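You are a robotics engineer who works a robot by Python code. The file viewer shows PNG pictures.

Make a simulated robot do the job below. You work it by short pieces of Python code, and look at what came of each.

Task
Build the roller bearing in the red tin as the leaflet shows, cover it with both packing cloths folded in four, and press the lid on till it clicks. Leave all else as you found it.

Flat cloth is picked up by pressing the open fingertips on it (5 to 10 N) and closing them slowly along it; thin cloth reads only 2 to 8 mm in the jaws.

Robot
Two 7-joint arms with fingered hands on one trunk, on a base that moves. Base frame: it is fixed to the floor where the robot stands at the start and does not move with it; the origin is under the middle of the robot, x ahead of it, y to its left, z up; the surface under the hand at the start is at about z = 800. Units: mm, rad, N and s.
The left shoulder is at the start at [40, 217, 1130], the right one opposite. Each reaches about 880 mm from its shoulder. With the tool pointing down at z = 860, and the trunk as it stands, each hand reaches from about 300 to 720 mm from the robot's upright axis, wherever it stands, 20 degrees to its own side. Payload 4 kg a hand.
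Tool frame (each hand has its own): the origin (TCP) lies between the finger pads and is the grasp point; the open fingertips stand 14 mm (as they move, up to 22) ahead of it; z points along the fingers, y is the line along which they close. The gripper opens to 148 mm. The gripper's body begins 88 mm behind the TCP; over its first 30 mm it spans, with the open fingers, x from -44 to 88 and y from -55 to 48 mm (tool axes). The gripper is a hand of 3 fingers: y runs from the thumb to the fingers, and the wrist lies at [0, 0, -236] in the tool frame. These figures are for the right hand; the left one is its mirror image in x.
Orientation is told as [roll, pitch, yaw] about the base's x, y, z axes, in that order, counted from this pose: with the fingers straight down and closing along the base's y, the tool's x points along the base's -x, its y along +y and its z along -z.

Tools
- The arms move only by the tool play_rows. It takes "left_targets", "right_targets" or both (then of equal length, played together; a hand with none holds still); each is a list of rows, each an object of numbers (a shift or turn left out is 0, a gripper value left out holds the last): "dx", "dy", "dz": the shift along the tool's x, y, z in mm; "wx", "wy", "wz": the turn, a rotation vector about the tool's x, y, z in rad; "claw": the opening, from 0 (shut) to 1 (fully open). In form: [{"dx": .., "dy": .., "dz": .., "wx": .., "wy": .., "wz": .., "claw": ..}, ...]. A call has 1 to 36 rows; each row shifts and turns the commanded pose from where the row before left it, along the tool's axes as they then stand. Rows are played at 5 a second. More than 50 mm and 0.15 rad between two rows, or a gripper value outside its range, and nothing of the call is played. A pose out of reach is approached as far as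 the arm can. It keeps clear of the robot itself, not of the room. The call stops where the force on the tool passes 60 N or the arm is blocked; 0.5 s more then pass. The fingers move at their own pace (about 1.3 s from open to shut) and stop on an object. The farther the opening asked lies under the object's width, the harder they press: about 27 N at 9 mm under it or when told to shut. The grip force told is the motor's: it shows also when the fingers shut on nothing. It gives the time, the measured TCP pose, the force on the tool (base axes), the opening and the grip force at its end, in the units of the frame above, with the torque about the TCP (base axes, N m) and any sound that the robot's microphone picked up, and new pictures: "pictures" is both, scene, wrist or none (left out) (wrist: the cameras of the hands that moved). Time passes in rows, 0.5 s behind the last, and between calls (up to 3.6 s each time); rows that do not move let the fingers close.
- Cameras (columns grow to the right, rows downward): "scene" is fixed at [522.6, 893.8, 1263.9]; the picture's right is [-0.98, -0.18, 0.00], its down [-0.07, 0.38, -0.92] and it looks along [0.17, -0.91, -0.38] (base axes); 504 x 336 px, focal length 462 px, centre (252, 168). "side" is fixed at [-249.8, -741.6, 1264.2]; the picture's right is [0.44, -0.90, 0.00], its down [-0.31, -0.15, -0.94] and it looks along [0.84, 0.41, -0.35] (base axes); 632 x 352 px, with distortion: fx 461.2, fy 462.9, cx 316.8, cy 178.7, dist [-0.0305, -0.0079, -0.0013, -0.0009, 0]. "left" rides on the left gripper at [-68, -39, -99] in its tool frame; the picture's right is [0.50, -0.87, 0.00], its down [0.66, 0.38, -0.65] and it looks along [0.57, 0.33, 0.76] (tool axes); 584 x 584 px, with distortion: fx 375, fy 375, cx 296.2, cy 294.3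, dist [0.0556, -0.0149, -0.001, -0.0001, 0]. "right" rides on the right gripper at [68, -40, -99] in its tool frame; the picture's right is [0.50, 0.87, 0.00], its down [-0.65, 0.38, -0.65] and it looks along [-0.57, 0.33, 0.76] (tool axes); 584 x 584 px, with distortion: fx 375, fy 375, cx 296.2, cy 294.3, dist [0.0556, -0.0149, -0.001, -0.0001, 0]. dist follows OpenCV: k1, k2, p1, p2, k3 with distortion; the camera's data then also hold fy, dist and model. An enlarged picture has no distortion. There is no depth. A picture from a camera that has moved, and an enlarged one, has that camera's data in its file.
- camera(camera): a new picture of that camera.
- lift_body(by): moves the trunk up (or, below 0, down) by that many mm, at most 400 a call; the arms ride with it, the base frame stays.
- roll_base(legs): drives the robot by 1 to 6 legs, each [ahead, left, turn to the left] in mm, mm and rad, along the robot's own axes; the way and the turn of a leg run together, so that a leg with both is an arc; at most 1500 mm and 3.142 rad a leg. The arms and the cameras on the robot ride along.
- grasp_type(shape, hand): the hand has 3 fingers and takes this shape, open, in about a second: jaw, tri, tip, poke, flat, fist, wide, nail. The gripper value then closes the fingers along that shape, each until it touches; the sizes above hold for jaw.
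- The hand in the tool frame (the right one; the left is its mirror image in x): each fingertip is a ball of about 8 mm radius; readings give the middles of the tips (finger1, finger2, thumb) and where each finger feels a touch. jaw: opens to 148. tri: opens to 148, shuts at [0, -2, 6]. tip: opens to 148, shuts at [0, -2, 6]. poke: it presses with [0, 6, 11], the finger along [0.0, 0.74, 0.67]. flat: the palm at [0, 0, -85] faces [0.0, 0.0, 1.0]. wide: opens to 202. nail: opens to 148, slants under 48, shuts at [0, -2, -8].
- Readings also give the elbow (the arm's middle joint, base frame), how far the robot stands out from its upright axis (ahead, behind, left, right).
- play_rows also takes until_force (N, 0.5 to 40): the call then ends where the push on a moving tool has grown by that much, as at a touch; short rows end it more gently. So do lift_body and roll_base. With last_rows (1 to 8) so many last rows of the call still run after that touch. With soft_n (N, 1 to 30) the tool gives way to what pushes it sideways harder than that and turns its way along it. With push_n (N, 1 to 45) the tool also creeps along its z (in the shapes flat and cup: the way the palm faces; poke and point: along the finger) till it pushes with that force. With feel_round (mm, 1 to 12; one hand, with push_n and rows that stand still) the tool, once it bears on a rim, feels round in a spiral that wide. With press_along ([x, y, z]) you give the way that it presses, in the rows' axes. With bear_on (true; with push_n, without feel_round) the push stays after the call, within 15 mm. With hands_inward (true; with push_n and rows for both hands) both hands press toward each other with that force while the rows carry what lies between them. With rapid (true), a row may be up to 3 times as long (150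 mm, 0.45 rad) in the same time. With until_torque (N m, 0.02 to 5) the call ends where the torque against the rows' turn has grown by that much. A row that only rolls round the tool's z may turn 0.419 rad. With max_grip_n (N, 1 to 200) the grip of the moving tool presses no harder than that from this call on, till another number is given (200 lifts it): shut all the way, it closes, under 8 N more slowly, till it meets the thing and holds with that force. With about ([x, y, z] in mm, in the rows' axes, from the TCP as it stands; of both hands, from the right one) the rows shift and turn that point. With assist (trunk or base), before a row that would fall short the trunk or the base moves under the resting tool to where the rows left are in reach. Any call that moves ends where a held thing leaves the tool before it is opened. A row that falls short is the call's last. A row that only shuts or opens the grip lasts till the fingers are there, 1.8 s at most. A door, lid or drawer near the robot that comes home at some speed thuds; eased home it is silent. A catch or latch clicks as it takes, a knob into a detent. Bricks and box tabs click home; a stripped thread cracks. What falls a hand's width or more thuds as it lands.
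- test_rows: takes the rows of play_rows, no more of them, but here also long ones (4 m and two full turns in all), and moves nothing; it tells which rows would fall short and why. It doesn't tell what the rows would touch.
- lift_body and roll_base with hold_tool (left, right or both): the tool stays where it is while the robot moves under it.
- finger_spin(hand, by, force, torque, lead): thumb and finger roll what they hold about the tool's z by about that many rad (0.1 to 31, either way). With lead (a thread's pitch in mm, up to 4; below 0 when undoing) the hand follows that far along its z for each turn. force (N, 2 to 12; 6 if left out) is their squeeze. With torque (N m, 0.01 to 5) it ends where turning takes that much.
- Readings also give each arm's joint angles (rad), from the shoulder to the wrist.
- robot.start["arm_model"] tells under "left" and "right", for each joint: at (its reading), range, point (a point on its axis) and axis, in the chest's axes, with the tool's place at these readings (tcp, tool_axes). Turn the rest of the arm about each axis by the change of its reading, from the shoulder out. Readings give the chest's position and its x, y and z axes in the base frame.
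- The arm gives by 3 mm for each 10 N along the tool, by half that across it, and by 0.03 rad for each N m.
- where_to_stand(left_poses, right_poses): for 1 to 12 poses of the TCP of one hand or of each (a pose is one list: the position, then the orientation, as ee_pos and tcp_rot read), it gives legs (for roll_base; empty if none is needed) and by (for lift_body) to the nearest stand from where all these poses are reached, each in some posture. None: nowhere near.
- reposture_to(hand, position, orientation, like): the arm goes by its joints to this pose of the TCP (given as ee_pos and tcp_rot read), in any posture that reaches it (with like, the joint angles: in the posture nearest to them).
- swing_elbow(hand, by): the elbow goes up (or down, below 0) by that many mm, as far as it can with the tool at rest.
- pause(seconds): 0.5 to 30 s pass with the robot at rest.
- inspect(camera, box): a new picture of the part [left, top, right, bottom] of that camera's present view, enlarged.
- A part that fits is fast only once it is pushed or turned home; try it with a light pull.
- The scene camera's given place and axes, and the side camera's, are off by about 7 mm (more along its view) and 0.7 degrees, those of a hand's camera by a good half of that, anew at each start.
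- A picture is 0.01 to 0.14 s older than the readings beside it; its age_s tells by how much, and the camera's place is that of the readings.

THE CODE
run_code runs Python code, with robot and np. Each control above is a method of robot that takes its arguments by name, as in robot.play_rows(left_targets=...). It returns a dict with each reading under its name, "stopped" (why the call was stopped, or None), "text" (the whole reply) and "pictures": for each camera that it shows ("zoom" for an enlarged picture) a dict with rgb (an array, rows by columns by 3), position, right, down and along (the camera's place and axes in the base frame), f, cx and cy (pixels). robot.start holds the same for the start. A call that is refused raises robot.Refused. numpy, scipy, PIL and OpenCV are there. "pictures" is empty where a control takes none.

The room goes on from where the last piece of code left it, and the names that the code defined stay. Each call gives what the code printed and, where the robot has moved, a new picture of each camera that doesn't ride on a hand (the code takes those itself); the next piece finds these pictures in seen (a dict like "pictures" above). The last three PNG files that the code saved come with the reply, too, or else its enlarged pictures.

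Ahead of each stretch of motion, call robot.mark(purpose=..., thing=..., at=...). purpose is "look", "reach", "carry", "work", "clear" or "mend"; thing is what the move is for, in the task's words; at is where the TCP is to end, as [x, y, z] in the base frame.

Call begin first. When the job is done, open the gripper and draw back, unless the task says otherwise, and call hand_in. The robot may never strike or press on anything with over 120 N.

Request:
begin()

```text
The code runs in /workdir/runs/start0.
time: 0.0
left_ee_pos: [537.1, 278.3, 1005.4]
left_tcp_rot: [0.0, 0.002, 0.0]
left_contact_force: [0.6, 0.2, 0.3]
left_torque: [0.01, 0.01, -0.01]
left_grip_width: 147.7
left_grip_force: 0.0
left_shape: jaw
left_fingertips: [[-71.0, 40.4, 6.0], [70.4, 41.5, 6.7], [0.4, -81.6, 6.0]]
left_joint angles: [1.883, 0.763, -1.707, 1.538, -2.032, 2.035, -1.482]
left_elbow: [312.7, 447.8, 1217.1]
right_ee_pos: [433.4, -128.5, 989.6]
right_tcp_rot: [0.0, 0.001, 0.0]
right_contact_force: [0.7, 0.1, 1.1]
right_torque: [-0.03, 0.0, 0.0]
right_grip_width: 147.9
right_grip_force: 0.1
right_shape: jaw
right_fingertips: [[71.0, 40.4, 6.2], [-71.0, 41.4, 5.6], [0.4, -82.2, 5.9]]
right_joint angles: [1.864, 0.597, -1.627, 1.979, -1.927, 1.915, 2.328]
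right_elbow: [343.8, -395.1, 1219.7]
trunk travel left (down, up): [-300.0, 206.0]
robot x, y, heading: [-3.0, 0.6, -0.001]
stands out: [631.0, 276.0, 520.0, 459.0]
chest position: [5.5, 0.9, 1128.7]
chest axes: [[1.0, 0.0, -0.0047], [0.0, 1.0, -0.0005], [0.0047, 0.0005, 1.0]]
at 0 s; pictures: scene, side
```

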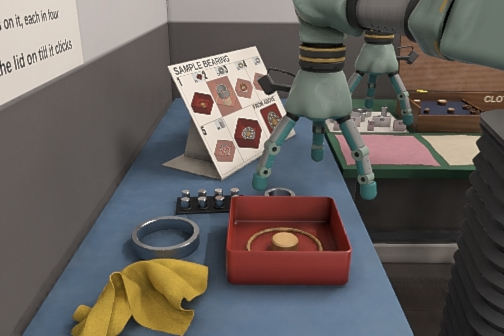

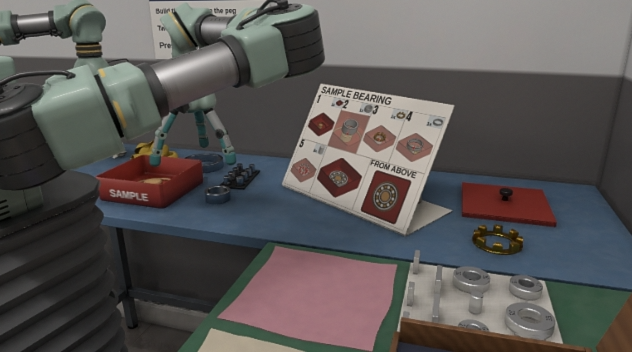

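```python
from PIL import Image
import cv2
def save(p,name):
    Image.fromarray(p['rgb'] if isinstance(p,dict) else p).save(name)
r=robot.inspect(camera='side',box=[280,75,460,240]); save(r['pictures']['zoom'],'a.png'); print(r['text'])
r=robot.camera(camera='left'); save(r['pictures']['left'],'b.png')
r=robot.camera(camera='right'); save(r['pictures']['right'],'c.png')
print(robot.start.keys()); print(robot.start['arm_model'])
```

```text
2.13 times; it has an f, cx and cy of its own
dict_keys(['stopped', 'text', 'time', 'left_ee_pos', 'left_tcp_rot', 'left_contact_force', 'left_torque', 'left_grip_width', 'left_grip_force', 'left_shape', 'left_fingertips', 'left_joint angles', 'left_elbow', 'right_ee_pos', 'right_tcp_rot', 'right_contact_force', 'right_torque', 'right_grip_width', 'right_grip_force', 'right_shape', 'right_fingertips', 'right_joint angles', 'right_elbow', 'trunk travel left (down, up)', 'robot x, y, heading', 'stands out', 'chest position', 'chest axes', 'pictures', 'arm_model'])
{'left': {'at': [1.88356, 0.76271, -1.70763, 1.53816, -2.03174, 2.03488, -1.48178], 'range': [[-1.15192, 2.96706], [-0.40143, 2.56563], [-2.56563, 2.56563], [0.03491, 2.51327], [-2.86234, 2.86234], [-2.86234, 2.86234], [-3.00197, 3.00197]], 'point': [[34.7, 145.9, 1.1], [34.7, 216.0, 1.1], [109.9, 291.7, 25.9], [306.4, 446.8, 86.2], [389.9, 406.6, 101.0], [524.9, 275.7, 118.2], [525.4, 275.7, 63.2]], 'axis': [[0.0, -1.0, -0.0005], [-0.3122, -0.0004, 0.95], [-0.6868, -0.6908, -0.226], [0.2198, 0.099, -0.9705], [-0.7149, 0.6933, -0.0911], [0.0726, 0.8622, 0.5013], [-0.0085, -0.0005, 1.0]], 'slides': [False, False, False, False, False, False, False], 'tcp': [526.9, 275.8, -117.5], 'tool_axes': [[-1.0, -0.0001, -0.0085], [-0.0001, 1.0, 0.0005], [0.0085, 0.0005, -1.0]]}, 'right':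 {'at': [1.86366, 0.5962, -1.6263, 1.9792, -1.92632, 1.9155, 2.32897], 'range': [[-1.15192, 2.96706], [-0.40143, 2.56563], [-2.56563, 2.56563], [0.03491, 2.51327], [-2.86234, 2.86234], [-2.86234, 2.86234], [-3.00197, 3.00197]], 'point': [[34.7, -146.9, 0.9], [34.7, -217.1, 0.9], [121.4, -278.6, 27.4], [340.2, -397.4, 92.7], [385.8, -315.8, 101.3], [422.2, -130.4, 102.5], [422.6, -130.4, 47.5]], 'axis': [[0.0, -1.0, -0.0005], [0.2931, 0.0004, -0.9561], [0.7911, -0.5616, 0.2423], [-0.2629, 0.0455, 0.9638], [0.1926, 0.9813, 0.0062], [-0.5919, 0.6291, -0.5039], [0.0079, 0.0015, -1.0]], 'slides': [False, False, False, False, False, False, False], 'tcp': [424.0, -130.1, -133.2], 'tool_axes': [[-1.0, -0.0006, -0.0079], [-0.0006, 1.0, 0.0015], [0.0079, 0.0015, -1.0]]}}
at 0 s; pictures: a.png, b.png, c.png
```

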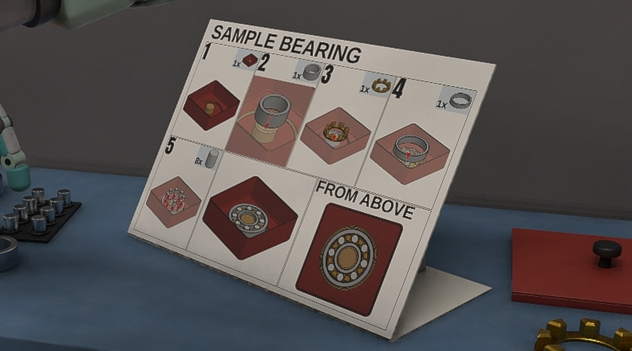

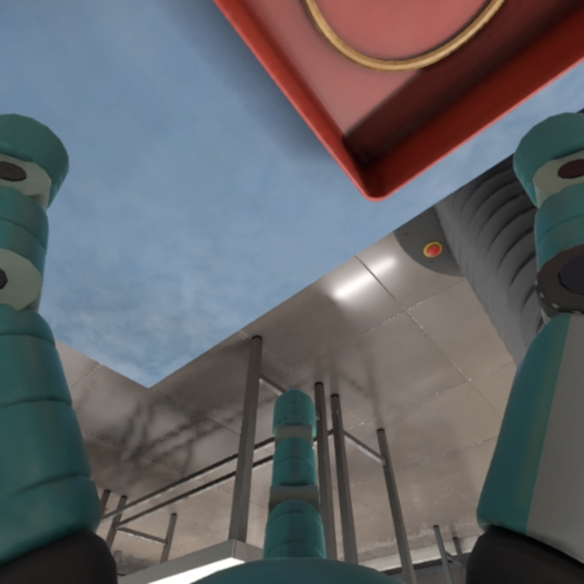

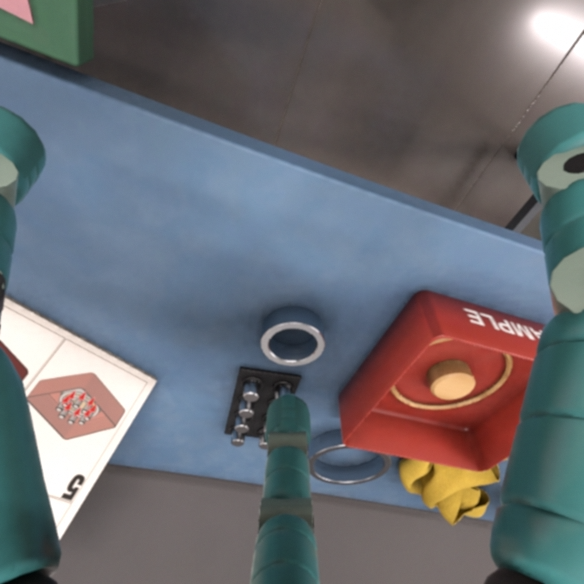

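```python
r=robot.inspect(camera='side',box=[305,90,390,160]); save(r['pictures']['zoom'],'a.png'); print(r['text'])
r=robot.inspect(camera='side',box=[360,95,450,170]); save(r['pictures']['zoom'],'b.png')
r=robot.inspect(camera='side',box=[282,135,420,230]); save(r['pictures']['zoom'],'c.png')
print({k:v for k,v in r['pictures']['zoom'].items() if k!='rgb'}, r['pictures']['zoom']['rgb'].shape)
```

```text
5.03 times; it has an f, cx and cy of its own
{'position': array([-249.8, -741.6, 1264.2]), 'right': array([ 0.4424, -0.8968,  0.    ]), 'down': array([-0.3114, -0.1536, -0.9378]), 'along': array([ 0.841 ,  0.4148, -0.3472]), 'f': 1706.4, 'cx': 188.9, 'cy': 161.2, 'age_s': 0.096} (351, 632, 3)
at 0 s; pictures: a.png, b.png, c.png
```

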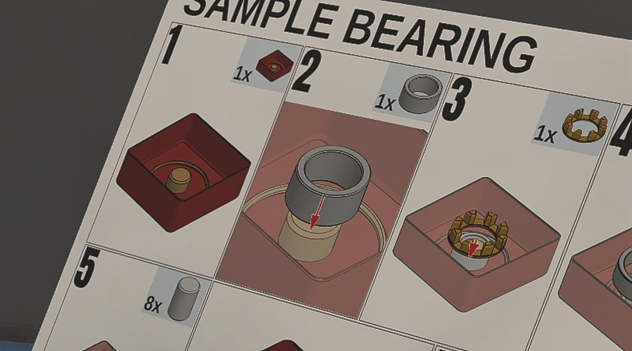

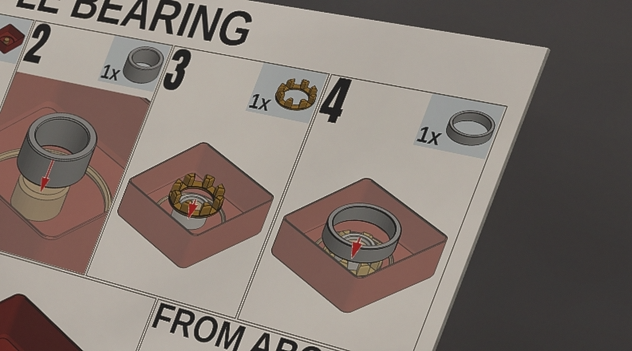

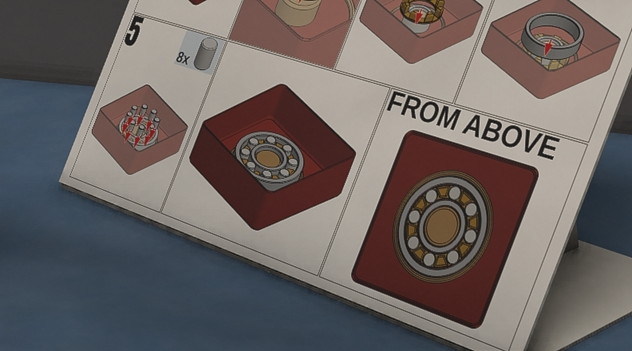

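```python
r=robot.inspect(camera='scene',box=[0,0,150,100]); save(r['pictures']['zoom'],'a.png'); print(r['text'])
r=robot.inspect(camera='scene',box=[320,60,504,200]); save(r['pictures']['zoom'],'b.png')
r=robot.inspect(camera='side',box=[440,160,632,352]); save(r['pictures']['zoom'],'c.png')
```

```text
3.36 times; it has an f, cx and cy of its own
at 0 s; pictures: a.png, b.png, c.png
```

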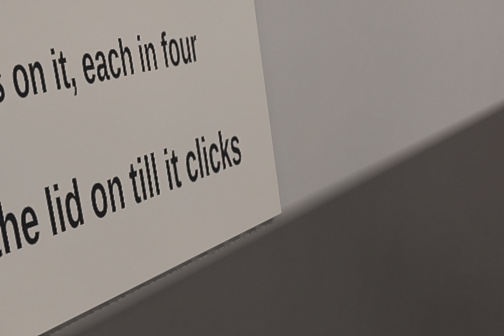

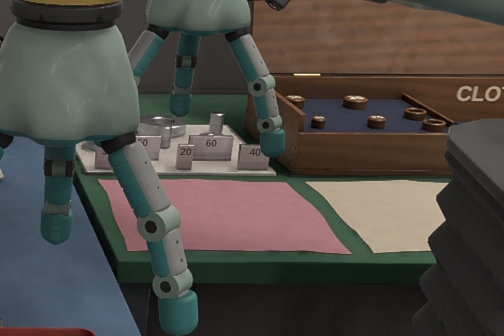

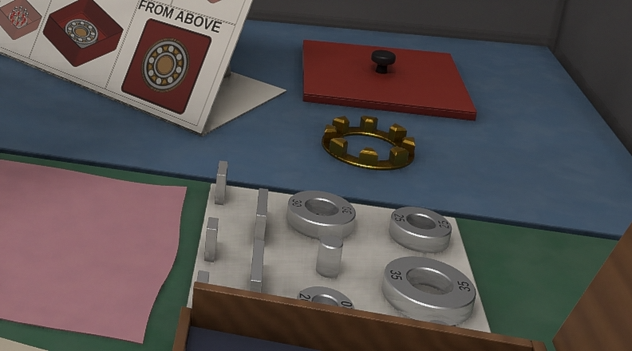

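```python
import json
from scipy.spatial.transform import Rotation as Rot
np.set_printoptions(precision=1,suppress=True)
def ray(p,uv):
    uv=np.array(uv,float)
    fx=p['f'];fy=p.get('fy',fx)
    if 'dist' in p and p['dist'] is not None:
        K=np.array([[fx,0,p['cx']],[0,fy,p['cy']],[0,0,1]],float)
        n=cv2.undistortPoints(uv.reshape(1,1,2),K,np.array(p['dist'],float)).ravel()
    else: n=np.array([(uv[0]-p['cx'])/fx,(uv[1]-p['cy'])/fy])
    d=np.array(p['right'])*n[0]+np.array(p['down'])*n[1]+np.array(p['along'])
    return np.array(p['position'],float),d/np.linalg.norm(d)
def onz(p,uv,z):
    o,d=ray(p,uv); return o+d*(z-o[2])/d[2]
def proj(p,X):
    X=np.atleast_2d(np.array(X,float))-np.array(p['position'])
    c=np.stack([X@np.array(p['right']),X@np.array(p['down']),X@np.array(p['along'])],1)
    x=c[:,0]/c[:,2];y=c[:,1]/c[:,2]
    if 'dist' in p and p['dist'] is not None:
        k1,k2,p1,p2,k3=p['dist'];r2=x*x+y*y;f=1+k1*r2+k2*r2*r2+k3*r2**3
        x,y=x*f+2*p1*x*y+p2*(r2+2*x*x),y*f+p1*(r2+2*y*y)+2*p2*x*y
    return np.stack([x*p['f']+p['cx'],y*p.get('fy',p['f'])+p['cy']],1)
def tri(obs):
    A=np.zeros((3,3));b=np.zeros(3)
    for p,uv in obs:
        o,d=ray(p,uv);M=np.eye(3)-np.outer(d,d);A+=M;b+=M@o
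    X=np.linalg.solve(A,b)
    return X,[float(np.linalg.norm(np.cross(X-ray(p,uv)[0],ray(p,uv)[1]))) for p,uv in obs]
def cam(n): return robot.camera(camera=n)['pictures'][n]
def zoom(n,box,name=None):
    p=robot.inspect(camera=n,box=[int(v) for v in box])['pictures']['zoom']
    if name: save(p,name)
    return p
S=cam('scene');D=cam('side');L0=cam('left');R0=cam('right')
for p in (S,D,L0,R0): print({k:v for k,v in p.items() if k!='rgb'})
print('peg',tri([(S,(285,239)),(D,(156,180)),(R0,(452,384))]))
print('inner',tri([(S,(280,192)),(D,(217,189)),(R0,(292,343))]))
print('outer',tri([(S,(166,233)),(D,(204,158)),(R0,(348,464))]))
print('cage',onz(D,(497,243),800),'lid',onz(D,(506,190),830))
for uv in [(275,246),(400,265),(378,350),(218,318),(212,328)]: print(uv,onz(D,uv,800))
for uv in [(355,137),(425,137),(448,165),(366,165),(432,137),(457,165)]: print(uv,onz(S,uv,800))
z1=zoom('scene',[120,170,360,300],'a.png');z2=zoom('side',[90,130,280,220],'b.png');z3=zoom('right',[200,280,560,520],'c.png')
```

```text
{'position': array([ 522.6,  893.8, 1263.9]), 'right': array([-1. , -0.2,  0. ]), 'down': array([-0.1,  0.4, -0.9]), 'along': array([ 0.2, -0.9, -0.4]), 'f': 461.6, 'cx': 252.0, 'cy': 168.0, 'age_s': 0.108}
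{'position': array([-249.8, -741.6, 1264.2]), 'right': array([ 0.4, -0.9,  0. ]), 'down': array([-0.3, -0.2, -0.9]), 'along': array([ 0.8,  0.4, -0.3]), 'f': 461.2, 'cx': 316.8, 'cy': 178.7, 'fy': 462.9, 'dist': array([-0., -0., -0., -0.,  0.]), 'model': 'radial', 'age_s': 0.096}
{'position': array([ 604.4,  236.4, 1105.6]), 'right': array([-0.5, -0.9,  0. ]), 'down': array([-0.7,  0.4,  0.7]), 'along': array([-0.6,  0.3, -0.8]), 'f': 375.0, 'cx': 296.2, 'cy': 294.3, 'fy': 375.0, 'dist': array([ 0.1, -0. , -0. , -0. ,  0. ]), 'model': 'radial', 'age_s': 0.027}
{'position': array([ 365.1, -167.1, 1090.1]), 'right': array([-0.5,  0.9,  0. ]), 'down': array([0.7, 0.4, 0.7]), 'along': array([ 0.6,  0.3, -0.8]), 'f': 375.0, 'cx': 296.2, 'cy': 294.3, 'fy': 375.0, 'dist': array([ 0.1, -0. , -0. , -0. ,  0. ]), 'model': 'radial', 'age_s': 0.028}
peg (array([596.8, 168.9, 825.3]), [2.792014725592392, 8.51882653482117, 6.655814396965035])
inner (array([628.2, -21.2, 824. ]), [1.7975980529723545, 2.128973218243164, 3.4709273792899697])
outer (array([820.3, 183.5, 822.3]), [3.3444960479668358, 5.465527353314006, 2.689312174539649])
cage [ 692.5 -702.4  800. ] lid [ 941. -694.  830.]
(275, 246) [ 475.2 -286.9  800. ]
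(400, 265) [ 516.6 -542.9  800. ]
(378, 350) [ 272.7 -583.2  800. ]
(218, 318) [ 229.6 -328.7  800. ]
(212, 328) [ 205.4 -335.7  800. ]
(355, 137) [ 456.5 -510.3  800. ]
(425, 137) [ 241.5 -550.2  800. ]
(448, 165) [ 217.8 -319.2  800. ]
(366, 165) [ 432.3 -279.3  800. ]
(432, 137) [ 220.  -554.2  800. ]
(457, 165) [ 194.3 -323.6  800. ]
at 0 s; pictures: a.png, b.png, c.png
```

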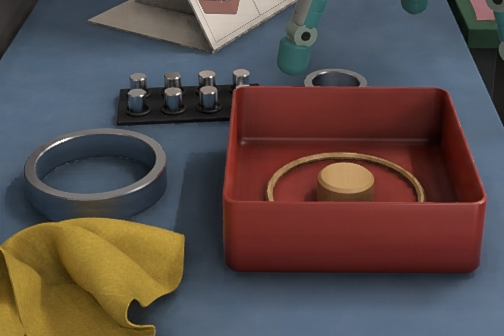

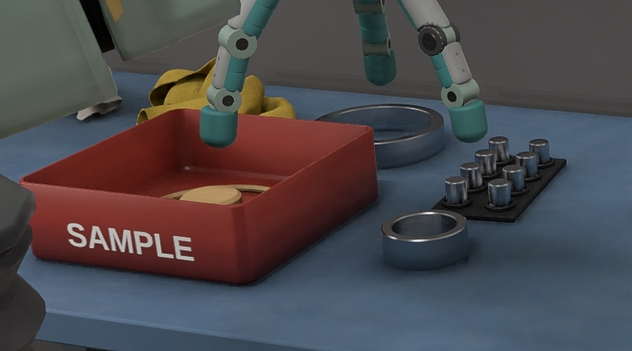

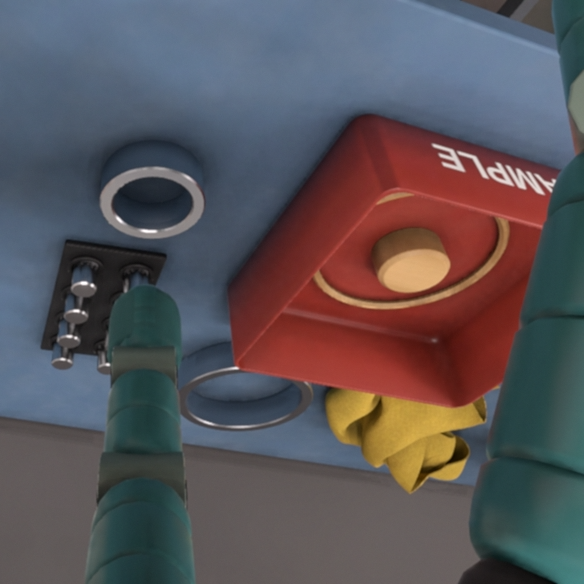

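```python
np.set_printoptions(precision=3,suppress=True,linewidth=150)
def ortho(p,x0,x1,y0,y1,z,s=1.0,grid=100):
    # image: up=+x, left=+y
    xs=np.arange(x1,x0,-s);ys=np.arange(y1,y0,-s)
    X,Y=np.meshgrid(xs,ys,indexing='ij')
    P=np.stack([X.ravel(),Y.ravel(),np.full(X.size,z)],1)
    uv=proj(p,P).reshape(X.shape+(2,)).astype(np.float32)
    c=(P-p['position']); dep=c@p['along']; rr=np.hypot(c@p['right'],c@p['down'])/np.maximum(dep,1e-6)
    uv[((dep<=0)|(rr>1.3)).reshape(X.shape)]=-100
    im=cv2.remap(np.ascontiguousarray(p['rgb']),uv[...,0],uv[...,1],cv2.INTER_CUBIC)
    if grid:
        for x in np.arange(np.ceil(x0/grid)*grid,x1,grid):
            r=int(round((x1-x)/s));ov=im.copy();cv2.line(ov,(0,r),(im.shape[1],r),(255,255,0),1);im=cv2.addWeighted(ov,.35,im,.65,0);cv2.putText(im,str(int(x)),(2,r-2),0,0.4,(255,255,0),1)
        for y in np.arange(np.ceil(y0/grid)*grid,y1,grid):
            c=int(round((y1-y)/s));ov=im.copy();cv2.line(ov,(c,0),(c,im.shape[0]),(255,255,0),1);im=cv2.addWeighted(ov,.35,im,.65,0);cv2.putText(im,str(int(y)),(c+2,12),0,0.4,(255,255,0),1)
    return im
save(ortho(D,-200,1300,-1100,700,800,1.8),'a.png');save(ortho(S,-200,1300,-1100,700,800,1.8),'b.png');save(ortho(R0,-200,1300,-1100,700,800,1.8),'c.png')
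for p in (S,D,L0,R0): print({k:v for k,v in p.items() if k!='rgb'})
```

```text
{'position': array([ 522.6,  893.8, 1263.9]), 'right': array([-0.983, -0.183,  0.   ]), 'down': array([-0.07 ,  0.377, -0.923]), 'along': array([ 0.169, -0.908, -0.384]), 'f': 461.6, 'cx': 252.0, 'cy': 168.0, 'age_s': 0.108}
{'position': array([-249.8, -741.6, 1264.2]), 'right': array([ 0.442, -0.897,  0.   ]), 'down': array([-0.311, -0.154, -0.938]), 'along': array([ 0.841,  0.415, -0.347]), 'f': 461.2, 'cx': 316.8, 'cy': 178.7, 'fy': 462.9, 'dist': array([-0.03 , -0.008, -0.001, -0.001,  0.   ]), 'model': 'radial', 'age_s': 0.096}
{'position': array([ 604.4,  236.4, 1105.6]), 'right': array([-0.5  , -0.866,  0.004]), 'down': array([-0.653,  0.38 ,  0.655]), 'along': array([-0.568,  0.325, -0.756]), 'f': 375.0, 'cx': 296.2, 'cy': 294.3, 'fy': 375.0, 'dist': array([ 0.056, -0.015, -0.001, -0.   ,  0.   ]), 'model': 'radial', 'age_s': 0.027}
{'position': array([ 365.1, -167.1, 1090.1]), 'right': array([-0.5  ,  0.866,  0.001]), 'down': array([0.657, 0.379, 0.651]), 'along': array([ 0.564,  0.326, -0.759]), 'f': 375.0, 'cx': 296.2, 'cy': 294.3, 'fy': 375.0, 'dist': array([ 0.056, -0.015, -0.001, -0.   ,  0.   ]), 'model': 'radial', 'age_s': 0.028}
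at 0 s; pictures: a.png, b.png, c.png
```

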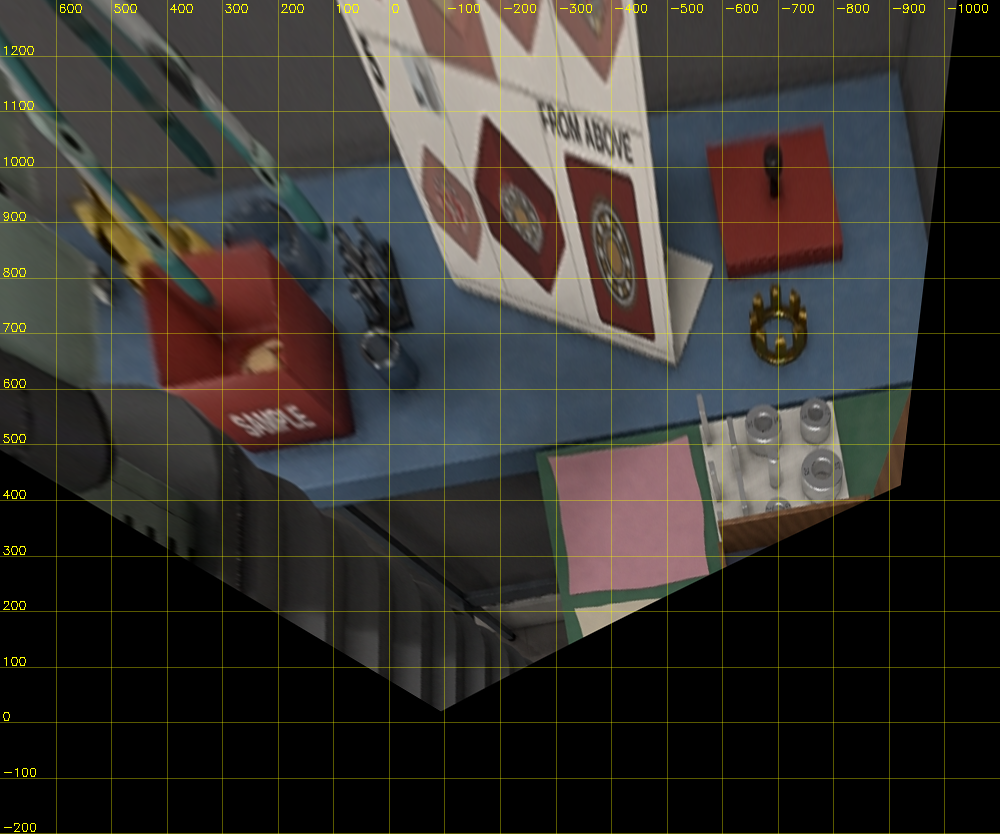

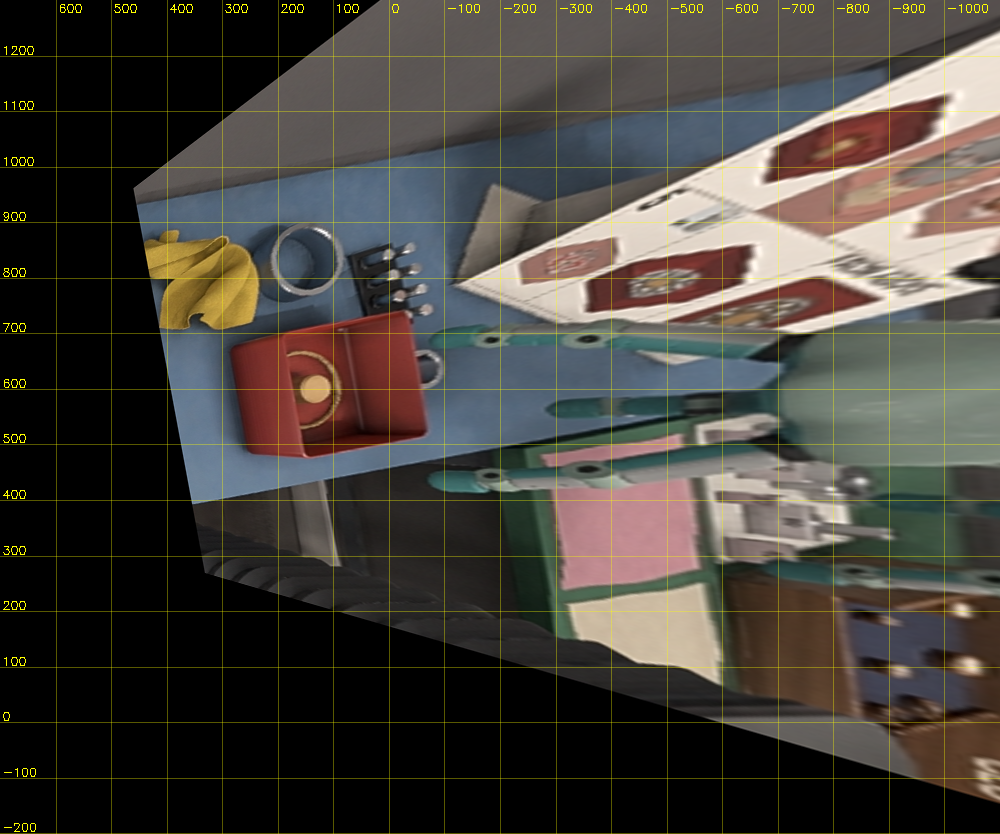

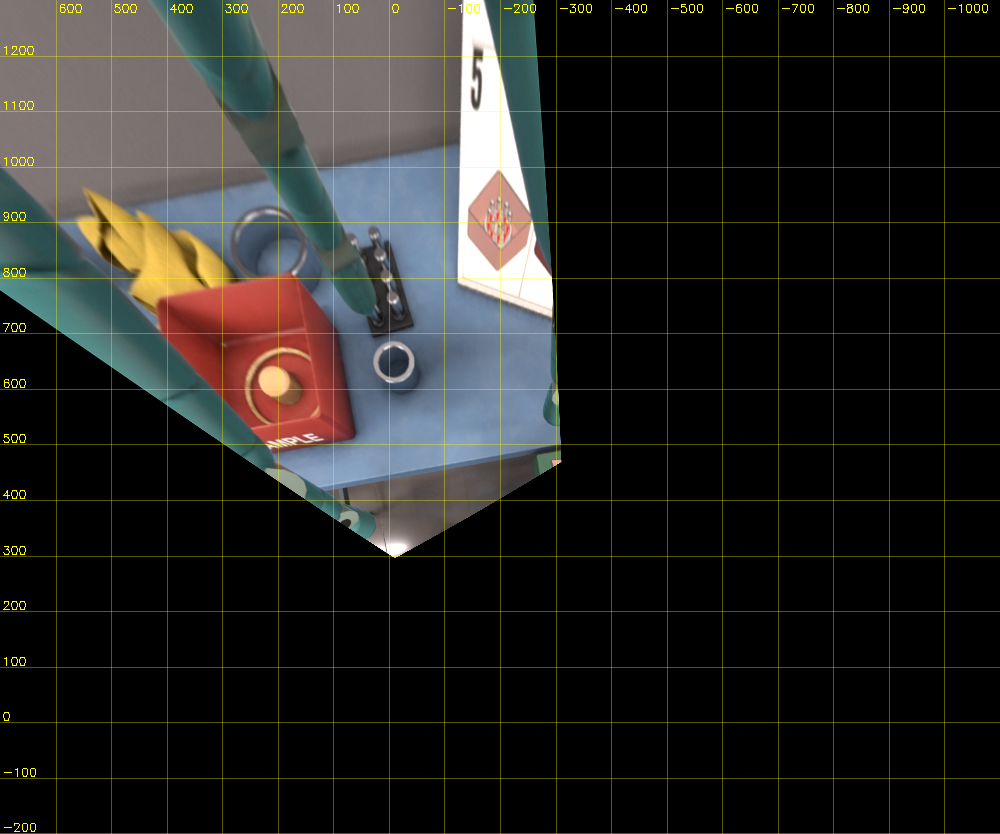

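```python
print('TL',tri([(S,(168,57)),(D,(321,84))]))
print('TR',tri([(S,(256,45)),(D,(455,104))]))
print('BL',tri([(S,(221,179)),(D,(282,185)),(R0,(157,381))]))
print('BR',onz(D,(405,235),800))
for pose in ([692,-702,815,0,0,0],[906,-695,840,0,0,0],[692,-702,815,0,0,-1.0],[906,-695,840,0,0,-1.0],[906,-695,840,-0.3,-0.3,0],[597,169,830,0,0,0]):
    try:
        r=robot.where_to_stand(right_poses=[pose]); print(pose,r['text'])
    except Exception as e: print(e)
zl=zoom('side',[450,170,570,265],'a.png')
zoom('side',[140,0,260,70],'b.png')
zoom('side',[160,225,420,352],'c.png')
```

```text
TL (array([ 925.273, -177.16 , 1074.064]), [10.494712548333435, 10.494712548333194])
TR (array([ 782.362, -570.317, 1065.74 ]), [1.5498330222789032, 1.5498330222785959])
BL (array([ 789.701, -121.344,  799.762]), [0.5182892243500697, 1.5074815791608012, 1.9898405255156282])
BR [ 643.074 -516.196  800.   ]
[692, -702, 815, 0, 0, 0] legs: [[225.0, -75.0, 0.0], [0.0, 0.0, 0.262]]
by: 0.0
[906, -695, 840, 0, 0, 0] legs: None
by: None
[692, -702, 815, 0, 0, -1.0] legs: [[225.0, -75.0, 0.0], [0.0, 0.0, 0.262]]
by: 0.0
[906, -695, 840, 0, 0, -1.0] legs: None
by: None
[906, -695, 840, -0.3, -0.3, 0] legs: None
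by: None
[597, 169, 830, 0, 0, 0] legs: [[150.0, 75.0, 0.0]]
by: 0.0
at 0 s; pictures: scene, side, a.png, b.png, c.png
```

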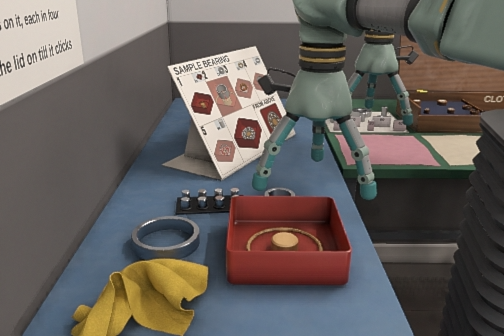

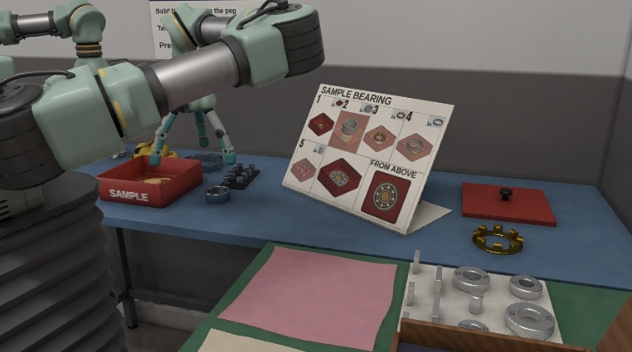

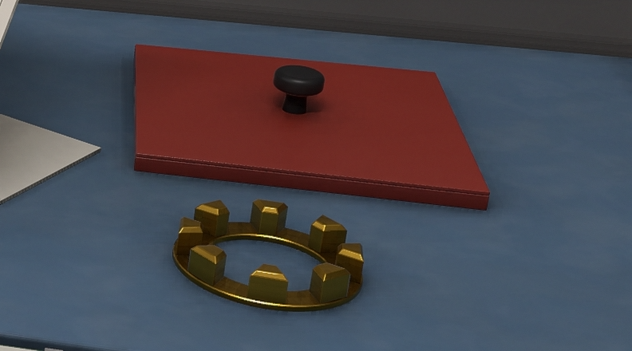

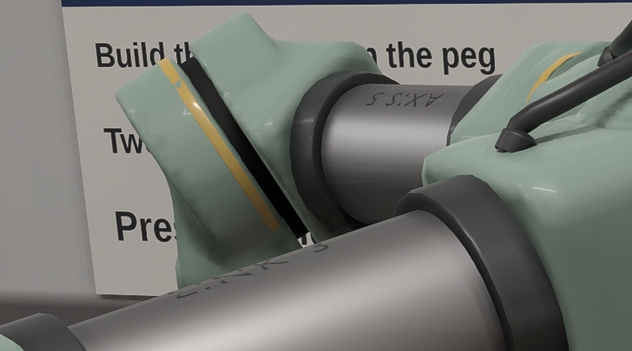

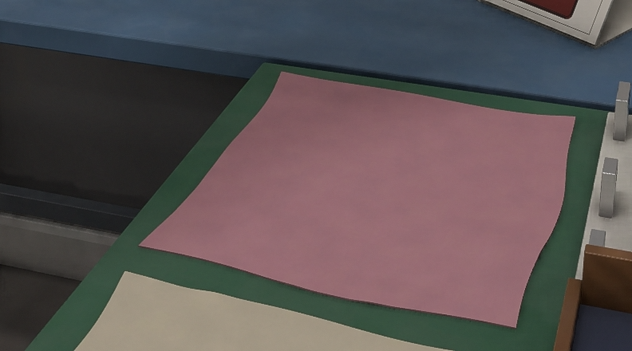

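```python
R0m=np.diag([-1.,1,-1])
def rpy2R(rpy): return Rot.from_euler('xyz',rpy).as_matrix()@R0m
def R2rpy(R): return Rot.from_matrix(R@R0m).as_euler('xyz')
def mkR(yaw=0,tilt=0,tdir=0):
    # down pose with yaw, then tilted so the fingers point toward heading tdir
    ax=np.array([np.sin(tdir),-np.cos(tdir),0])
    return Rot.from_rotvec(ax*tilt).as_matrix()@Rot.from_euler('z',yaw).as_matrix()@R0m
print(mkR(0,0.5,-0.7)[:,2])
for uv in [(135,170),(488,208),(135,45),(436,72),(295,111),(299,74)]:
    print(uv,onz(zl,uv,800),onz(zl,uv,814),onz(zl,uv,840))
for tilt in (0.4,0.6,0.8,1.0,1.2):
    for yaw in (0,-0.8,-1.6,0.8):
        pose=[906,-695,838]+list(R2rpy(mkR(yaw,tilt,-0.75)))
        r=robot.where_to_stand(right_poses=[pose]); print(tilt,yaw,r['legs'],r['by'])
```

```text
[ 0.367 -0.309 -0.878]
(135, 170) [ 795.694 -611.531  800.   ] [ 764.162 -615.454  814.   ] [ 705.604 -622.739  840.   ]
(488, 208) [ 835.286 -816.924  800.   ] [ 802.56  -814.653  814.   ] [ 741.784 -810.434  840.   ]
(135, 45) [1030.714 -571.154  800.   ] [ 992.094 -576.294  814.   ] [ 920.372 -585.841  840.   ]
(436, 72) [1071.58  -782.071  800.   ] [1031.728 -780.851  814.   ] [ 957.717 -778.584  840.   ]
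(295, 111) [ 945.99 -695.14  800.  ] [ 909.925 -696.541  814.   ] [ 842.949 -699.143  840.   ]
(299, 74) [1022.181 -691.008  800.   ] [ 983.819 -692.533  814.   ] [ 912.575 -695.367  840.   ]
0.4 0 None None
0.4 -0.8 None None
0.4 -1.6 None None
0.4 0.8 None None
0.6 0 [[225.0, -75.0, 0.0], [0.0, 0.0, 0.262]] -100.0
0.6 -0.8 [[225.0, -75.0, 0.0], [0.0, 0.0, 0.262]] -100.0
0.6 -1.6 [[225.0, -75.0, 0.0], [0.0, 0.0, 0.262]] -100.0
0.6 0.8 [[225.0, -75.0, 0.0], [0.0, 0.0, 0.262]] -100.0
0.8 0 [[225.0, -75.0, 0.0], [0.0, 0.0, 0.262]] -100.0
0.8 -0.8 [[225.0, -75.0, 0.0], [0.0, 0.0, 0.262]] -100.0
0.8 -1.6 [[225.0, -75.0, 0.0], [0.0, 0.0, 0.262]] -100.0
0.8 0.8 [[225.0, -75.0, 0.0], [0.0, 0.0, 0.262]] -100.0
1.0 0 [[300.0, 0.0, 0.0], [0.0, 0.0, 0.262]] -200.0
1.0 -0.8 [[300.0, 0.0, 0.0], [0.0, 0.0, 0.262]] -200.0
1.0 -1.6 [[300.0, 0.0, 0.0], [0.0, 0.0, 0.262]] -200.0
1.0 0.8 [[300.0, 0.0, 0.0], [0.0, 0.0, 0.262]] -200.0
1.2 0 [[225.0, -75.0, 0.0], [0.0, 0.0, 0.262]] -100.0
1.2 -0.8 [[225.0, -75.0, 0.0], [0.0, 0.0, 0.262]] -100.0
1.2 -1.6 [[225.0, -75.0, 0.0], [0.0, 0.0, 0.262]] -100.0
1.2 0.8 [[225.0, -75.0, 0.0], [0.0, 0.0, 0.262]] -100.0
at 0 s; pictures: scene, side
```

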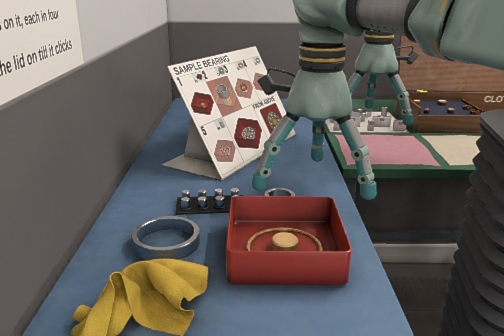

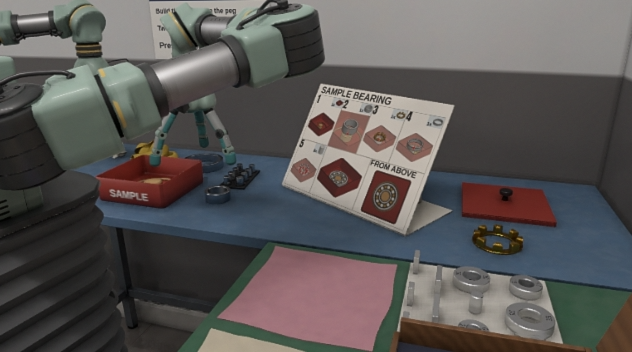

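```python
def closest_axis(p,uv):
    o,d=ray(p,uv); t=-(o[:2]@d[:2])/(d[:2]@d[:2]); return o+t*d
for uv in [(99,180),(101,215),(108,270),(112,300),(120,330),(125,350)]: X=closest_axis(D,uv);print('D',uv,X,np.hypot(*X[:2]))
for uv in [(481,115),(475,150),(465,200),(455,250),(445,300),(440,330)]: X=closest_axis(S,uv);print('S',uv,X,np.hypot(*X[:2]))
zoom('side',[0,140,260,352],'a.png');zoom('scene',[330,90,504,336],'b.png');zoom('left',[330,160,584,420],'c.png')
```

```text
D (99, 180) [ 195.942 -146.851 1016.413] 244.8639181564344
D (101, 215) [ 192.325 -141.756  957.685] 238.9218586960276
D (108, 270) [ 189.526 -137.929  857.857] 234.40253135682212
D (112, 300) [ 187.951 -135.817  799.166] 231.88752360447103
D (120, 330) [ 190.164 -138.793  736.231] 235.42713600916795
D (125, 350) [ 191.328 -140.382  692.164] 237.3051112167714
S (481, 115) [ 234.943  -70.113 1006.895] 245.18214034434672
S (475, 150) [233.262 -70.025 932.28 ] 243.5454747845214
S (465, 200) [233.492 -70.037 817.083] 243.7700999343032
S (455, 250) [233.746 -70.051 690.668] 244.01661434221378
S (445, 300) [234.025 -70.066 551.312] 244.28838143166524
S (440, 330) [231.962 -69.953 461.11 ] 242.28030716570134
at 0 s; pictures: a.png, b.png, c.png
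```

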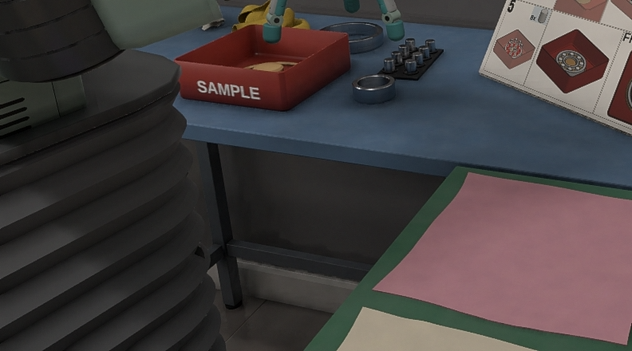

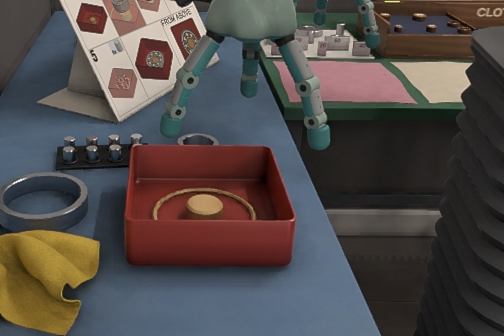

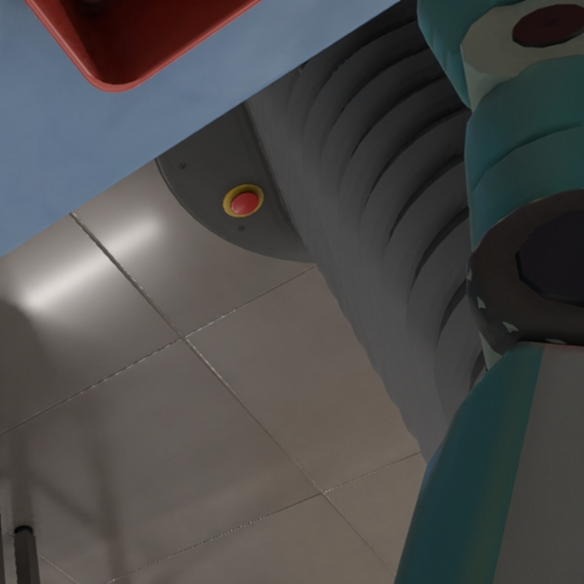

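```python
zb=zoom('left',[330,160,584,420])
for uv in [(420,458),(370,360),(315,265),(158,165),(200,225),(243,202),(247,100)]:
    X=closest_axis(zb,uv);print(uv,X,np.hypot(*X[:2]),onz(zb,uv,250),onz(zb,uv,300))
zr1=zoom('right',[243,290,343,390],'a.png');zs1=zoom('scene',[168,175,252,231],'b.png');zd1=zoom('side',[180,148,285,207],'c.png')
```

```text
(420, 458) [-17.427 174.188 701.911] 175.05772473071474 [-713.533  104.545  250.   ] [-636.515  112.25   300.   ]
(370, 360) [-17.852 171.705 598.531] 172.63048822113416 [-445.553  127.237  250.   ] [-384.196  133.617  300.   ]
(315, 265) [-17.49  173.829 468.808] 174.70626082045544 [-231.177  152.328  250.   ] [-182.347  157.241  300.   ]
(158, 165) [ 17.834 274.508 256.503] 275.0863850106684 [ 13.341 274.8   250.   ] [ 47.882 272.556 300.   ]
(200, 225) [  8.731 256.664 377.045] 256.81235295513073 [-95.141 260.197 250.   ] [-54.261 258.807 300.   ]
(243, 202) [ -9.747 207.559 346.956] 207.7878993277235 [-88.236 203.873 250.   ] [-47.759 205.774 300.   ]
(247, 100) [-20.623 151.088 152.381] 152.48855354411708 [ 43.386 159.824 250.   ] [ 76.17  164.299 300.   ]
at 0 s; pictures: a.png, b.png, c.png
```

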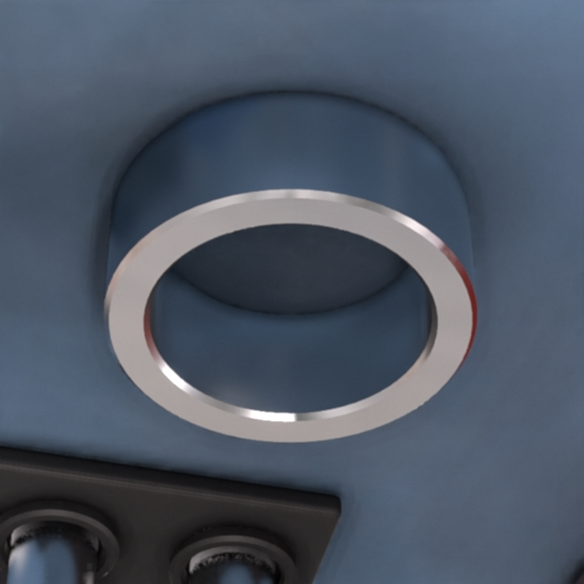

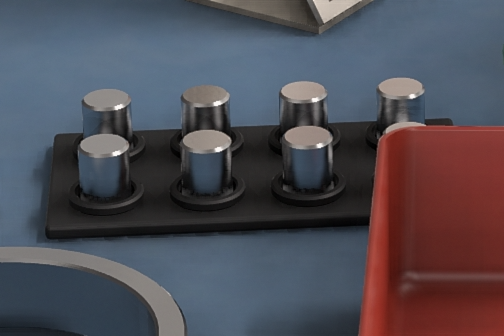

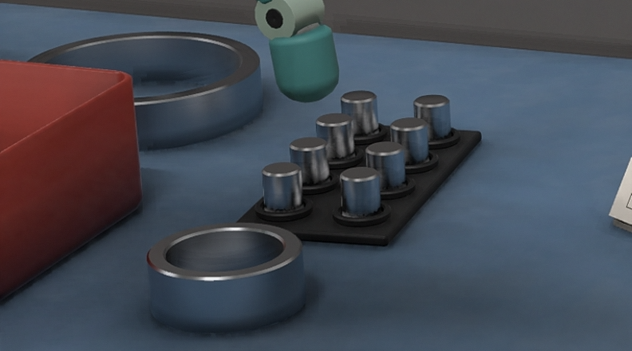

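```python
def gam(p,g=0.5): return (255*(p['rgb']/255.)**g).astype(np.uint8)
zs2=zoom('scene',[320,120,504,336]);save(gam(zs2),'a.png')
zd2=zoom('side',[90,200,330,352]);save(gam(zd2),'b.png')
zr2=zoom('right',[0,0,300,200]);save(gam(zr2),'c.png')
```

```text
at 0 s; pictures: a.png, b.png, c.png
```

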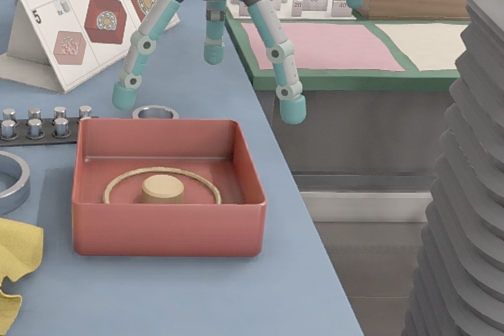

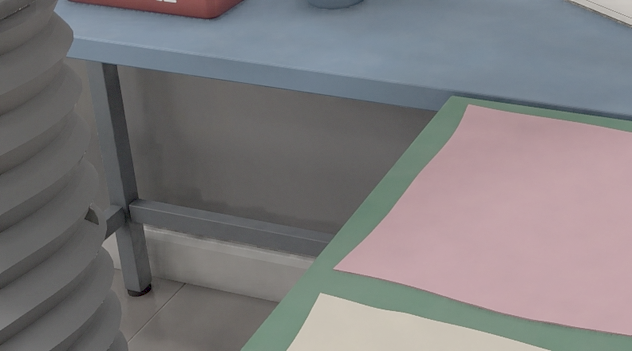

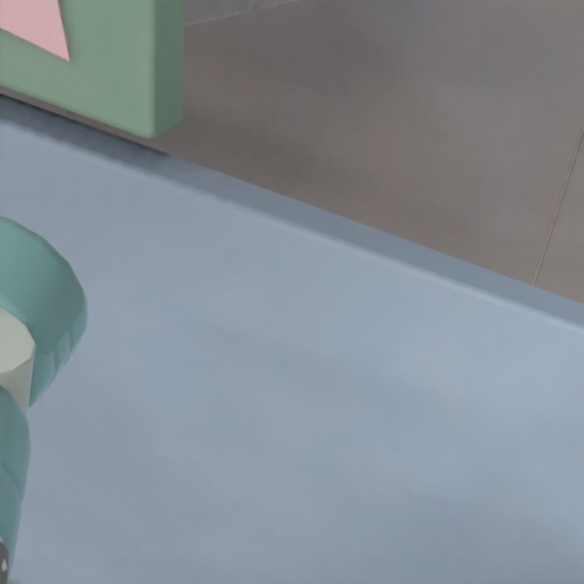

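```python
lib = r'''
import numpy as np, cv2
from scipy.optimize import least_squares
from scipy.spatial.transform import Rotation as Rot
from scipy.ndimage import map_coordinates, gaussian_filter
CORR={n:np.zeros(6) for n in ('scene','side','left','right')}
def fix(p,c=None):
    if c is None: c=CORR[p['cam']]
    A=np.stack([p['right'],p['down'],p['along']],1)
    u,_,vt=np.linalg.svd(A);A=u@vt
    q=dict(p);q['position']=np.array(p['position'])+A@c[:3]
    B=A@Rot.from_rotvec(c[3:]*1e-3).as_matrix()
    q['right'],q['down'],q['along']=B[:,0],B[:,1],B[:,2]
    return q
def rays(p,uv):
    uv=np.atleast_2d(np.array(uv,float));fx=p['f'];fy=p.get('fy',fx)
    if p.get('dist') is not None:
        K=np.array([[fx,0,p['cx']],[0,fy,p['cy']],[0,0,1]],float)
        n=cv2.undistortPoints(uv.reshape(-1,1,2),K,np.array(p['dist'],float)).reshape(-1,2)
    else: n=np.stack([(uv[:,0]-p['cx'])/fx,(uv[:,1]-p['cy'])/fy],1)
    d=np.outer(n[:,0],p['right'])+np.outer(n[:,1],p['down'])+np.array(p['along'])
    return np.array(p['position'],float),d/np.linalg.norm(d,axis=1,keepdims=True)
def onzs(p,uv,z):
    o,d=rays(p,uv);return o+d*((z-o[2])/d[:,2])[:,None]
def circ(c,r,th): 
    th=np.asarray(th);return np.stack([c[0]+r*np.cos(th),c[1]+r*np.sin(th),np.full(th.shape,c[2])],1)
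def circ_res(p,uv,c,r):
    P=onzs(p,uv,c[2]);th=np.arctan2(P[:,1]-c[1],P[:,0]-c[0])
    a=proj(p,circ(c,r,th));t=proj(p,circ(c,r,th+1e-3))-a;t/=np.linalg.norm(t,axis=1,keepdims=True)
    e=np.asarray(uv)-a
    return e[:,0]*t[:,1]-e[:,1]*t[:,0]
def fit_circle(p,uv,z,r=None):
    P=onzs(p,uv,z);A=np.c_[2*P[:,:2],np.ones(len(P))];s=np.linalg.lstsq(A,(P[:,:2]**2).sum(1),rcond=None)[0]
    x0=[s[0],s[1],np.sqrt(s[2]+s[0]**2+s[1]**2)]
    if r is None:
        o=least_squares(lambda x:circ_res(p,uv,[x[0],x[1],z],x[2]),x0,loss='soft_l1');return o.x,np.sqrt(np.mean(o.fun**2))
    o=least_squares(lambda x:circ_res(p,uv,[x[0],x[1],z],r),x0[:2],loss='soft_l1');return o.x,np.sqrt(np.mean(o.fun**2))
def edges(p,c,r,w=5,th=None,sign=0,thr=3,sig=1.0,img=None):
    if th is None: th=np.linspace(0,2*np.pi,72,endpoint=False)
    g=(p['rgb'].astype(float) if img is None else img)
    if g.ndim==2: g=g[...,None]
    g=gaussian_filter(g,(sig,sig,0))
    a=proj(p,circ(c,r,th));t=proj(p,circ(c,r,th+1e-3))-a;t/=np.linalg.norm(t,axis=1,keepdims=True)
    n=np.stack([t[:,1],-t[:,0]],1);out=proj(p,circ(c,r+0.1,th))-a;n*=np.sign((n*out).sum(1))[:,None]
    s=np.arange(-w-1,w+1.01,0.25);res=[]
    for ai,ni in zip(a,n):
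        q=ai+np.outer(s,ni)
        if q.min()<1 or q[:,0].max()>g.shape[1]-2 or q[:,1].max()>g.shape[0]-2: continue
        v=np.stack([map_coordinates(g[...,k],[q[:,1],q[:,0]],order=1) for k in range(g.shape[2])],1)
        d=(v[8:]-v[:-8])/2;ss=s[4:-4]
        m=np.linalg.norm(d,axis=1)/np.sqrt(g.shape[2]) if sign==0 else sign*d.mean(1)
        i=np.argmax(m)
        if m[i]<thr or i==0 or i==len(m)-1: continue
        k=m>0.8*m[i];j0=j1=i
        while j0>0 and k[j0-1]: j0-=1
        while j1<len(m)-1 and k[j1+1]: j1+=1
        ww=m[j0:j1+1]-0.8*m[i];res.append(ai+ni*(ss[j0:j1+1]@ww/ww.sum()))
    return np.array(res)
def draw(p,circles=(),pts=(),uvs=(),lines=(),g=1.0,im=None):
    if im is None: im=np.ascontiguousarray((255*(p['rgb']/255.)**g).astype(np.uint8))
    for c,r in circles:
        a=proj(p,circ(c,r,np.linspace(0,2*np.pi,73)));cv2.polylines(im,[np.round(a*16).astype(np.int32)],False,(0,255,0),1,cv2.LINE_AA,4)
    for l in lines:
        a=proj(p,l);cv2.polylines(im,[np.round(a*16).astype(np.int32)],False,(255,255,0),1,cv2.LINE_AA,4)
    for X in pts:
        a=proj(p,X)[0];cv2.drawMarker(im,(int(round(a[0])),int(round(a[1]))),(255,0,255),cv2.MARKER_CROSS,9,1)
    for a in uvs: cv2.circle(im,(int(round(a[0]*16)),int(round(a[1]*16))),20,(255,0,0),-1,cv2.LINE_AA,4)
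    return im
'''
exec(lib)
def cam(n):
    p=robot.camera(camera=n)['pictures'][n];p['cam']=n;return p
def zoom(n,box,name=None):
    p=robot.inspect(camera=n,box=[int(round(v)) for v in box])['pictures']['zoom'];p['cam']=n
    if name: save(p,name)
    return p
for p,n in ((S,'scene'),(D,'side'),(L0,'left'),(R0,'right'),(zs1,'scene'),(zs2,'scene'),(zd1,'side'),(zd2,'side'),(zr1,'right'),(zr2,'right'),(zl,'side'),(zb,'left')): p['cam']=n
zr3=zoom('right',[335,280,555,500],'a.png');zs3=zoom('scene',[215,188,365,288],'b.png');zd3=zoom('side',[92,150,212,217],'c.png')
print({k:v for k,v in zr1.items() if k!='rgb'})
```

```text
{'position': array([ 365.1, -167.1, 1090.1]), 'right': array([-0.5  ,  0.866,  0.001]), 'down': array([0.657, 0.379, 0.651]), 'along': array([ 0.564,  0.326, -0.759]), 'f': 2191.7, 'cx': 310.5, 'cy': 25.5, 'age_s': 0.028, 'cam': 'right'}
at 0 s; pictures: a.png, b.png, c.png
```

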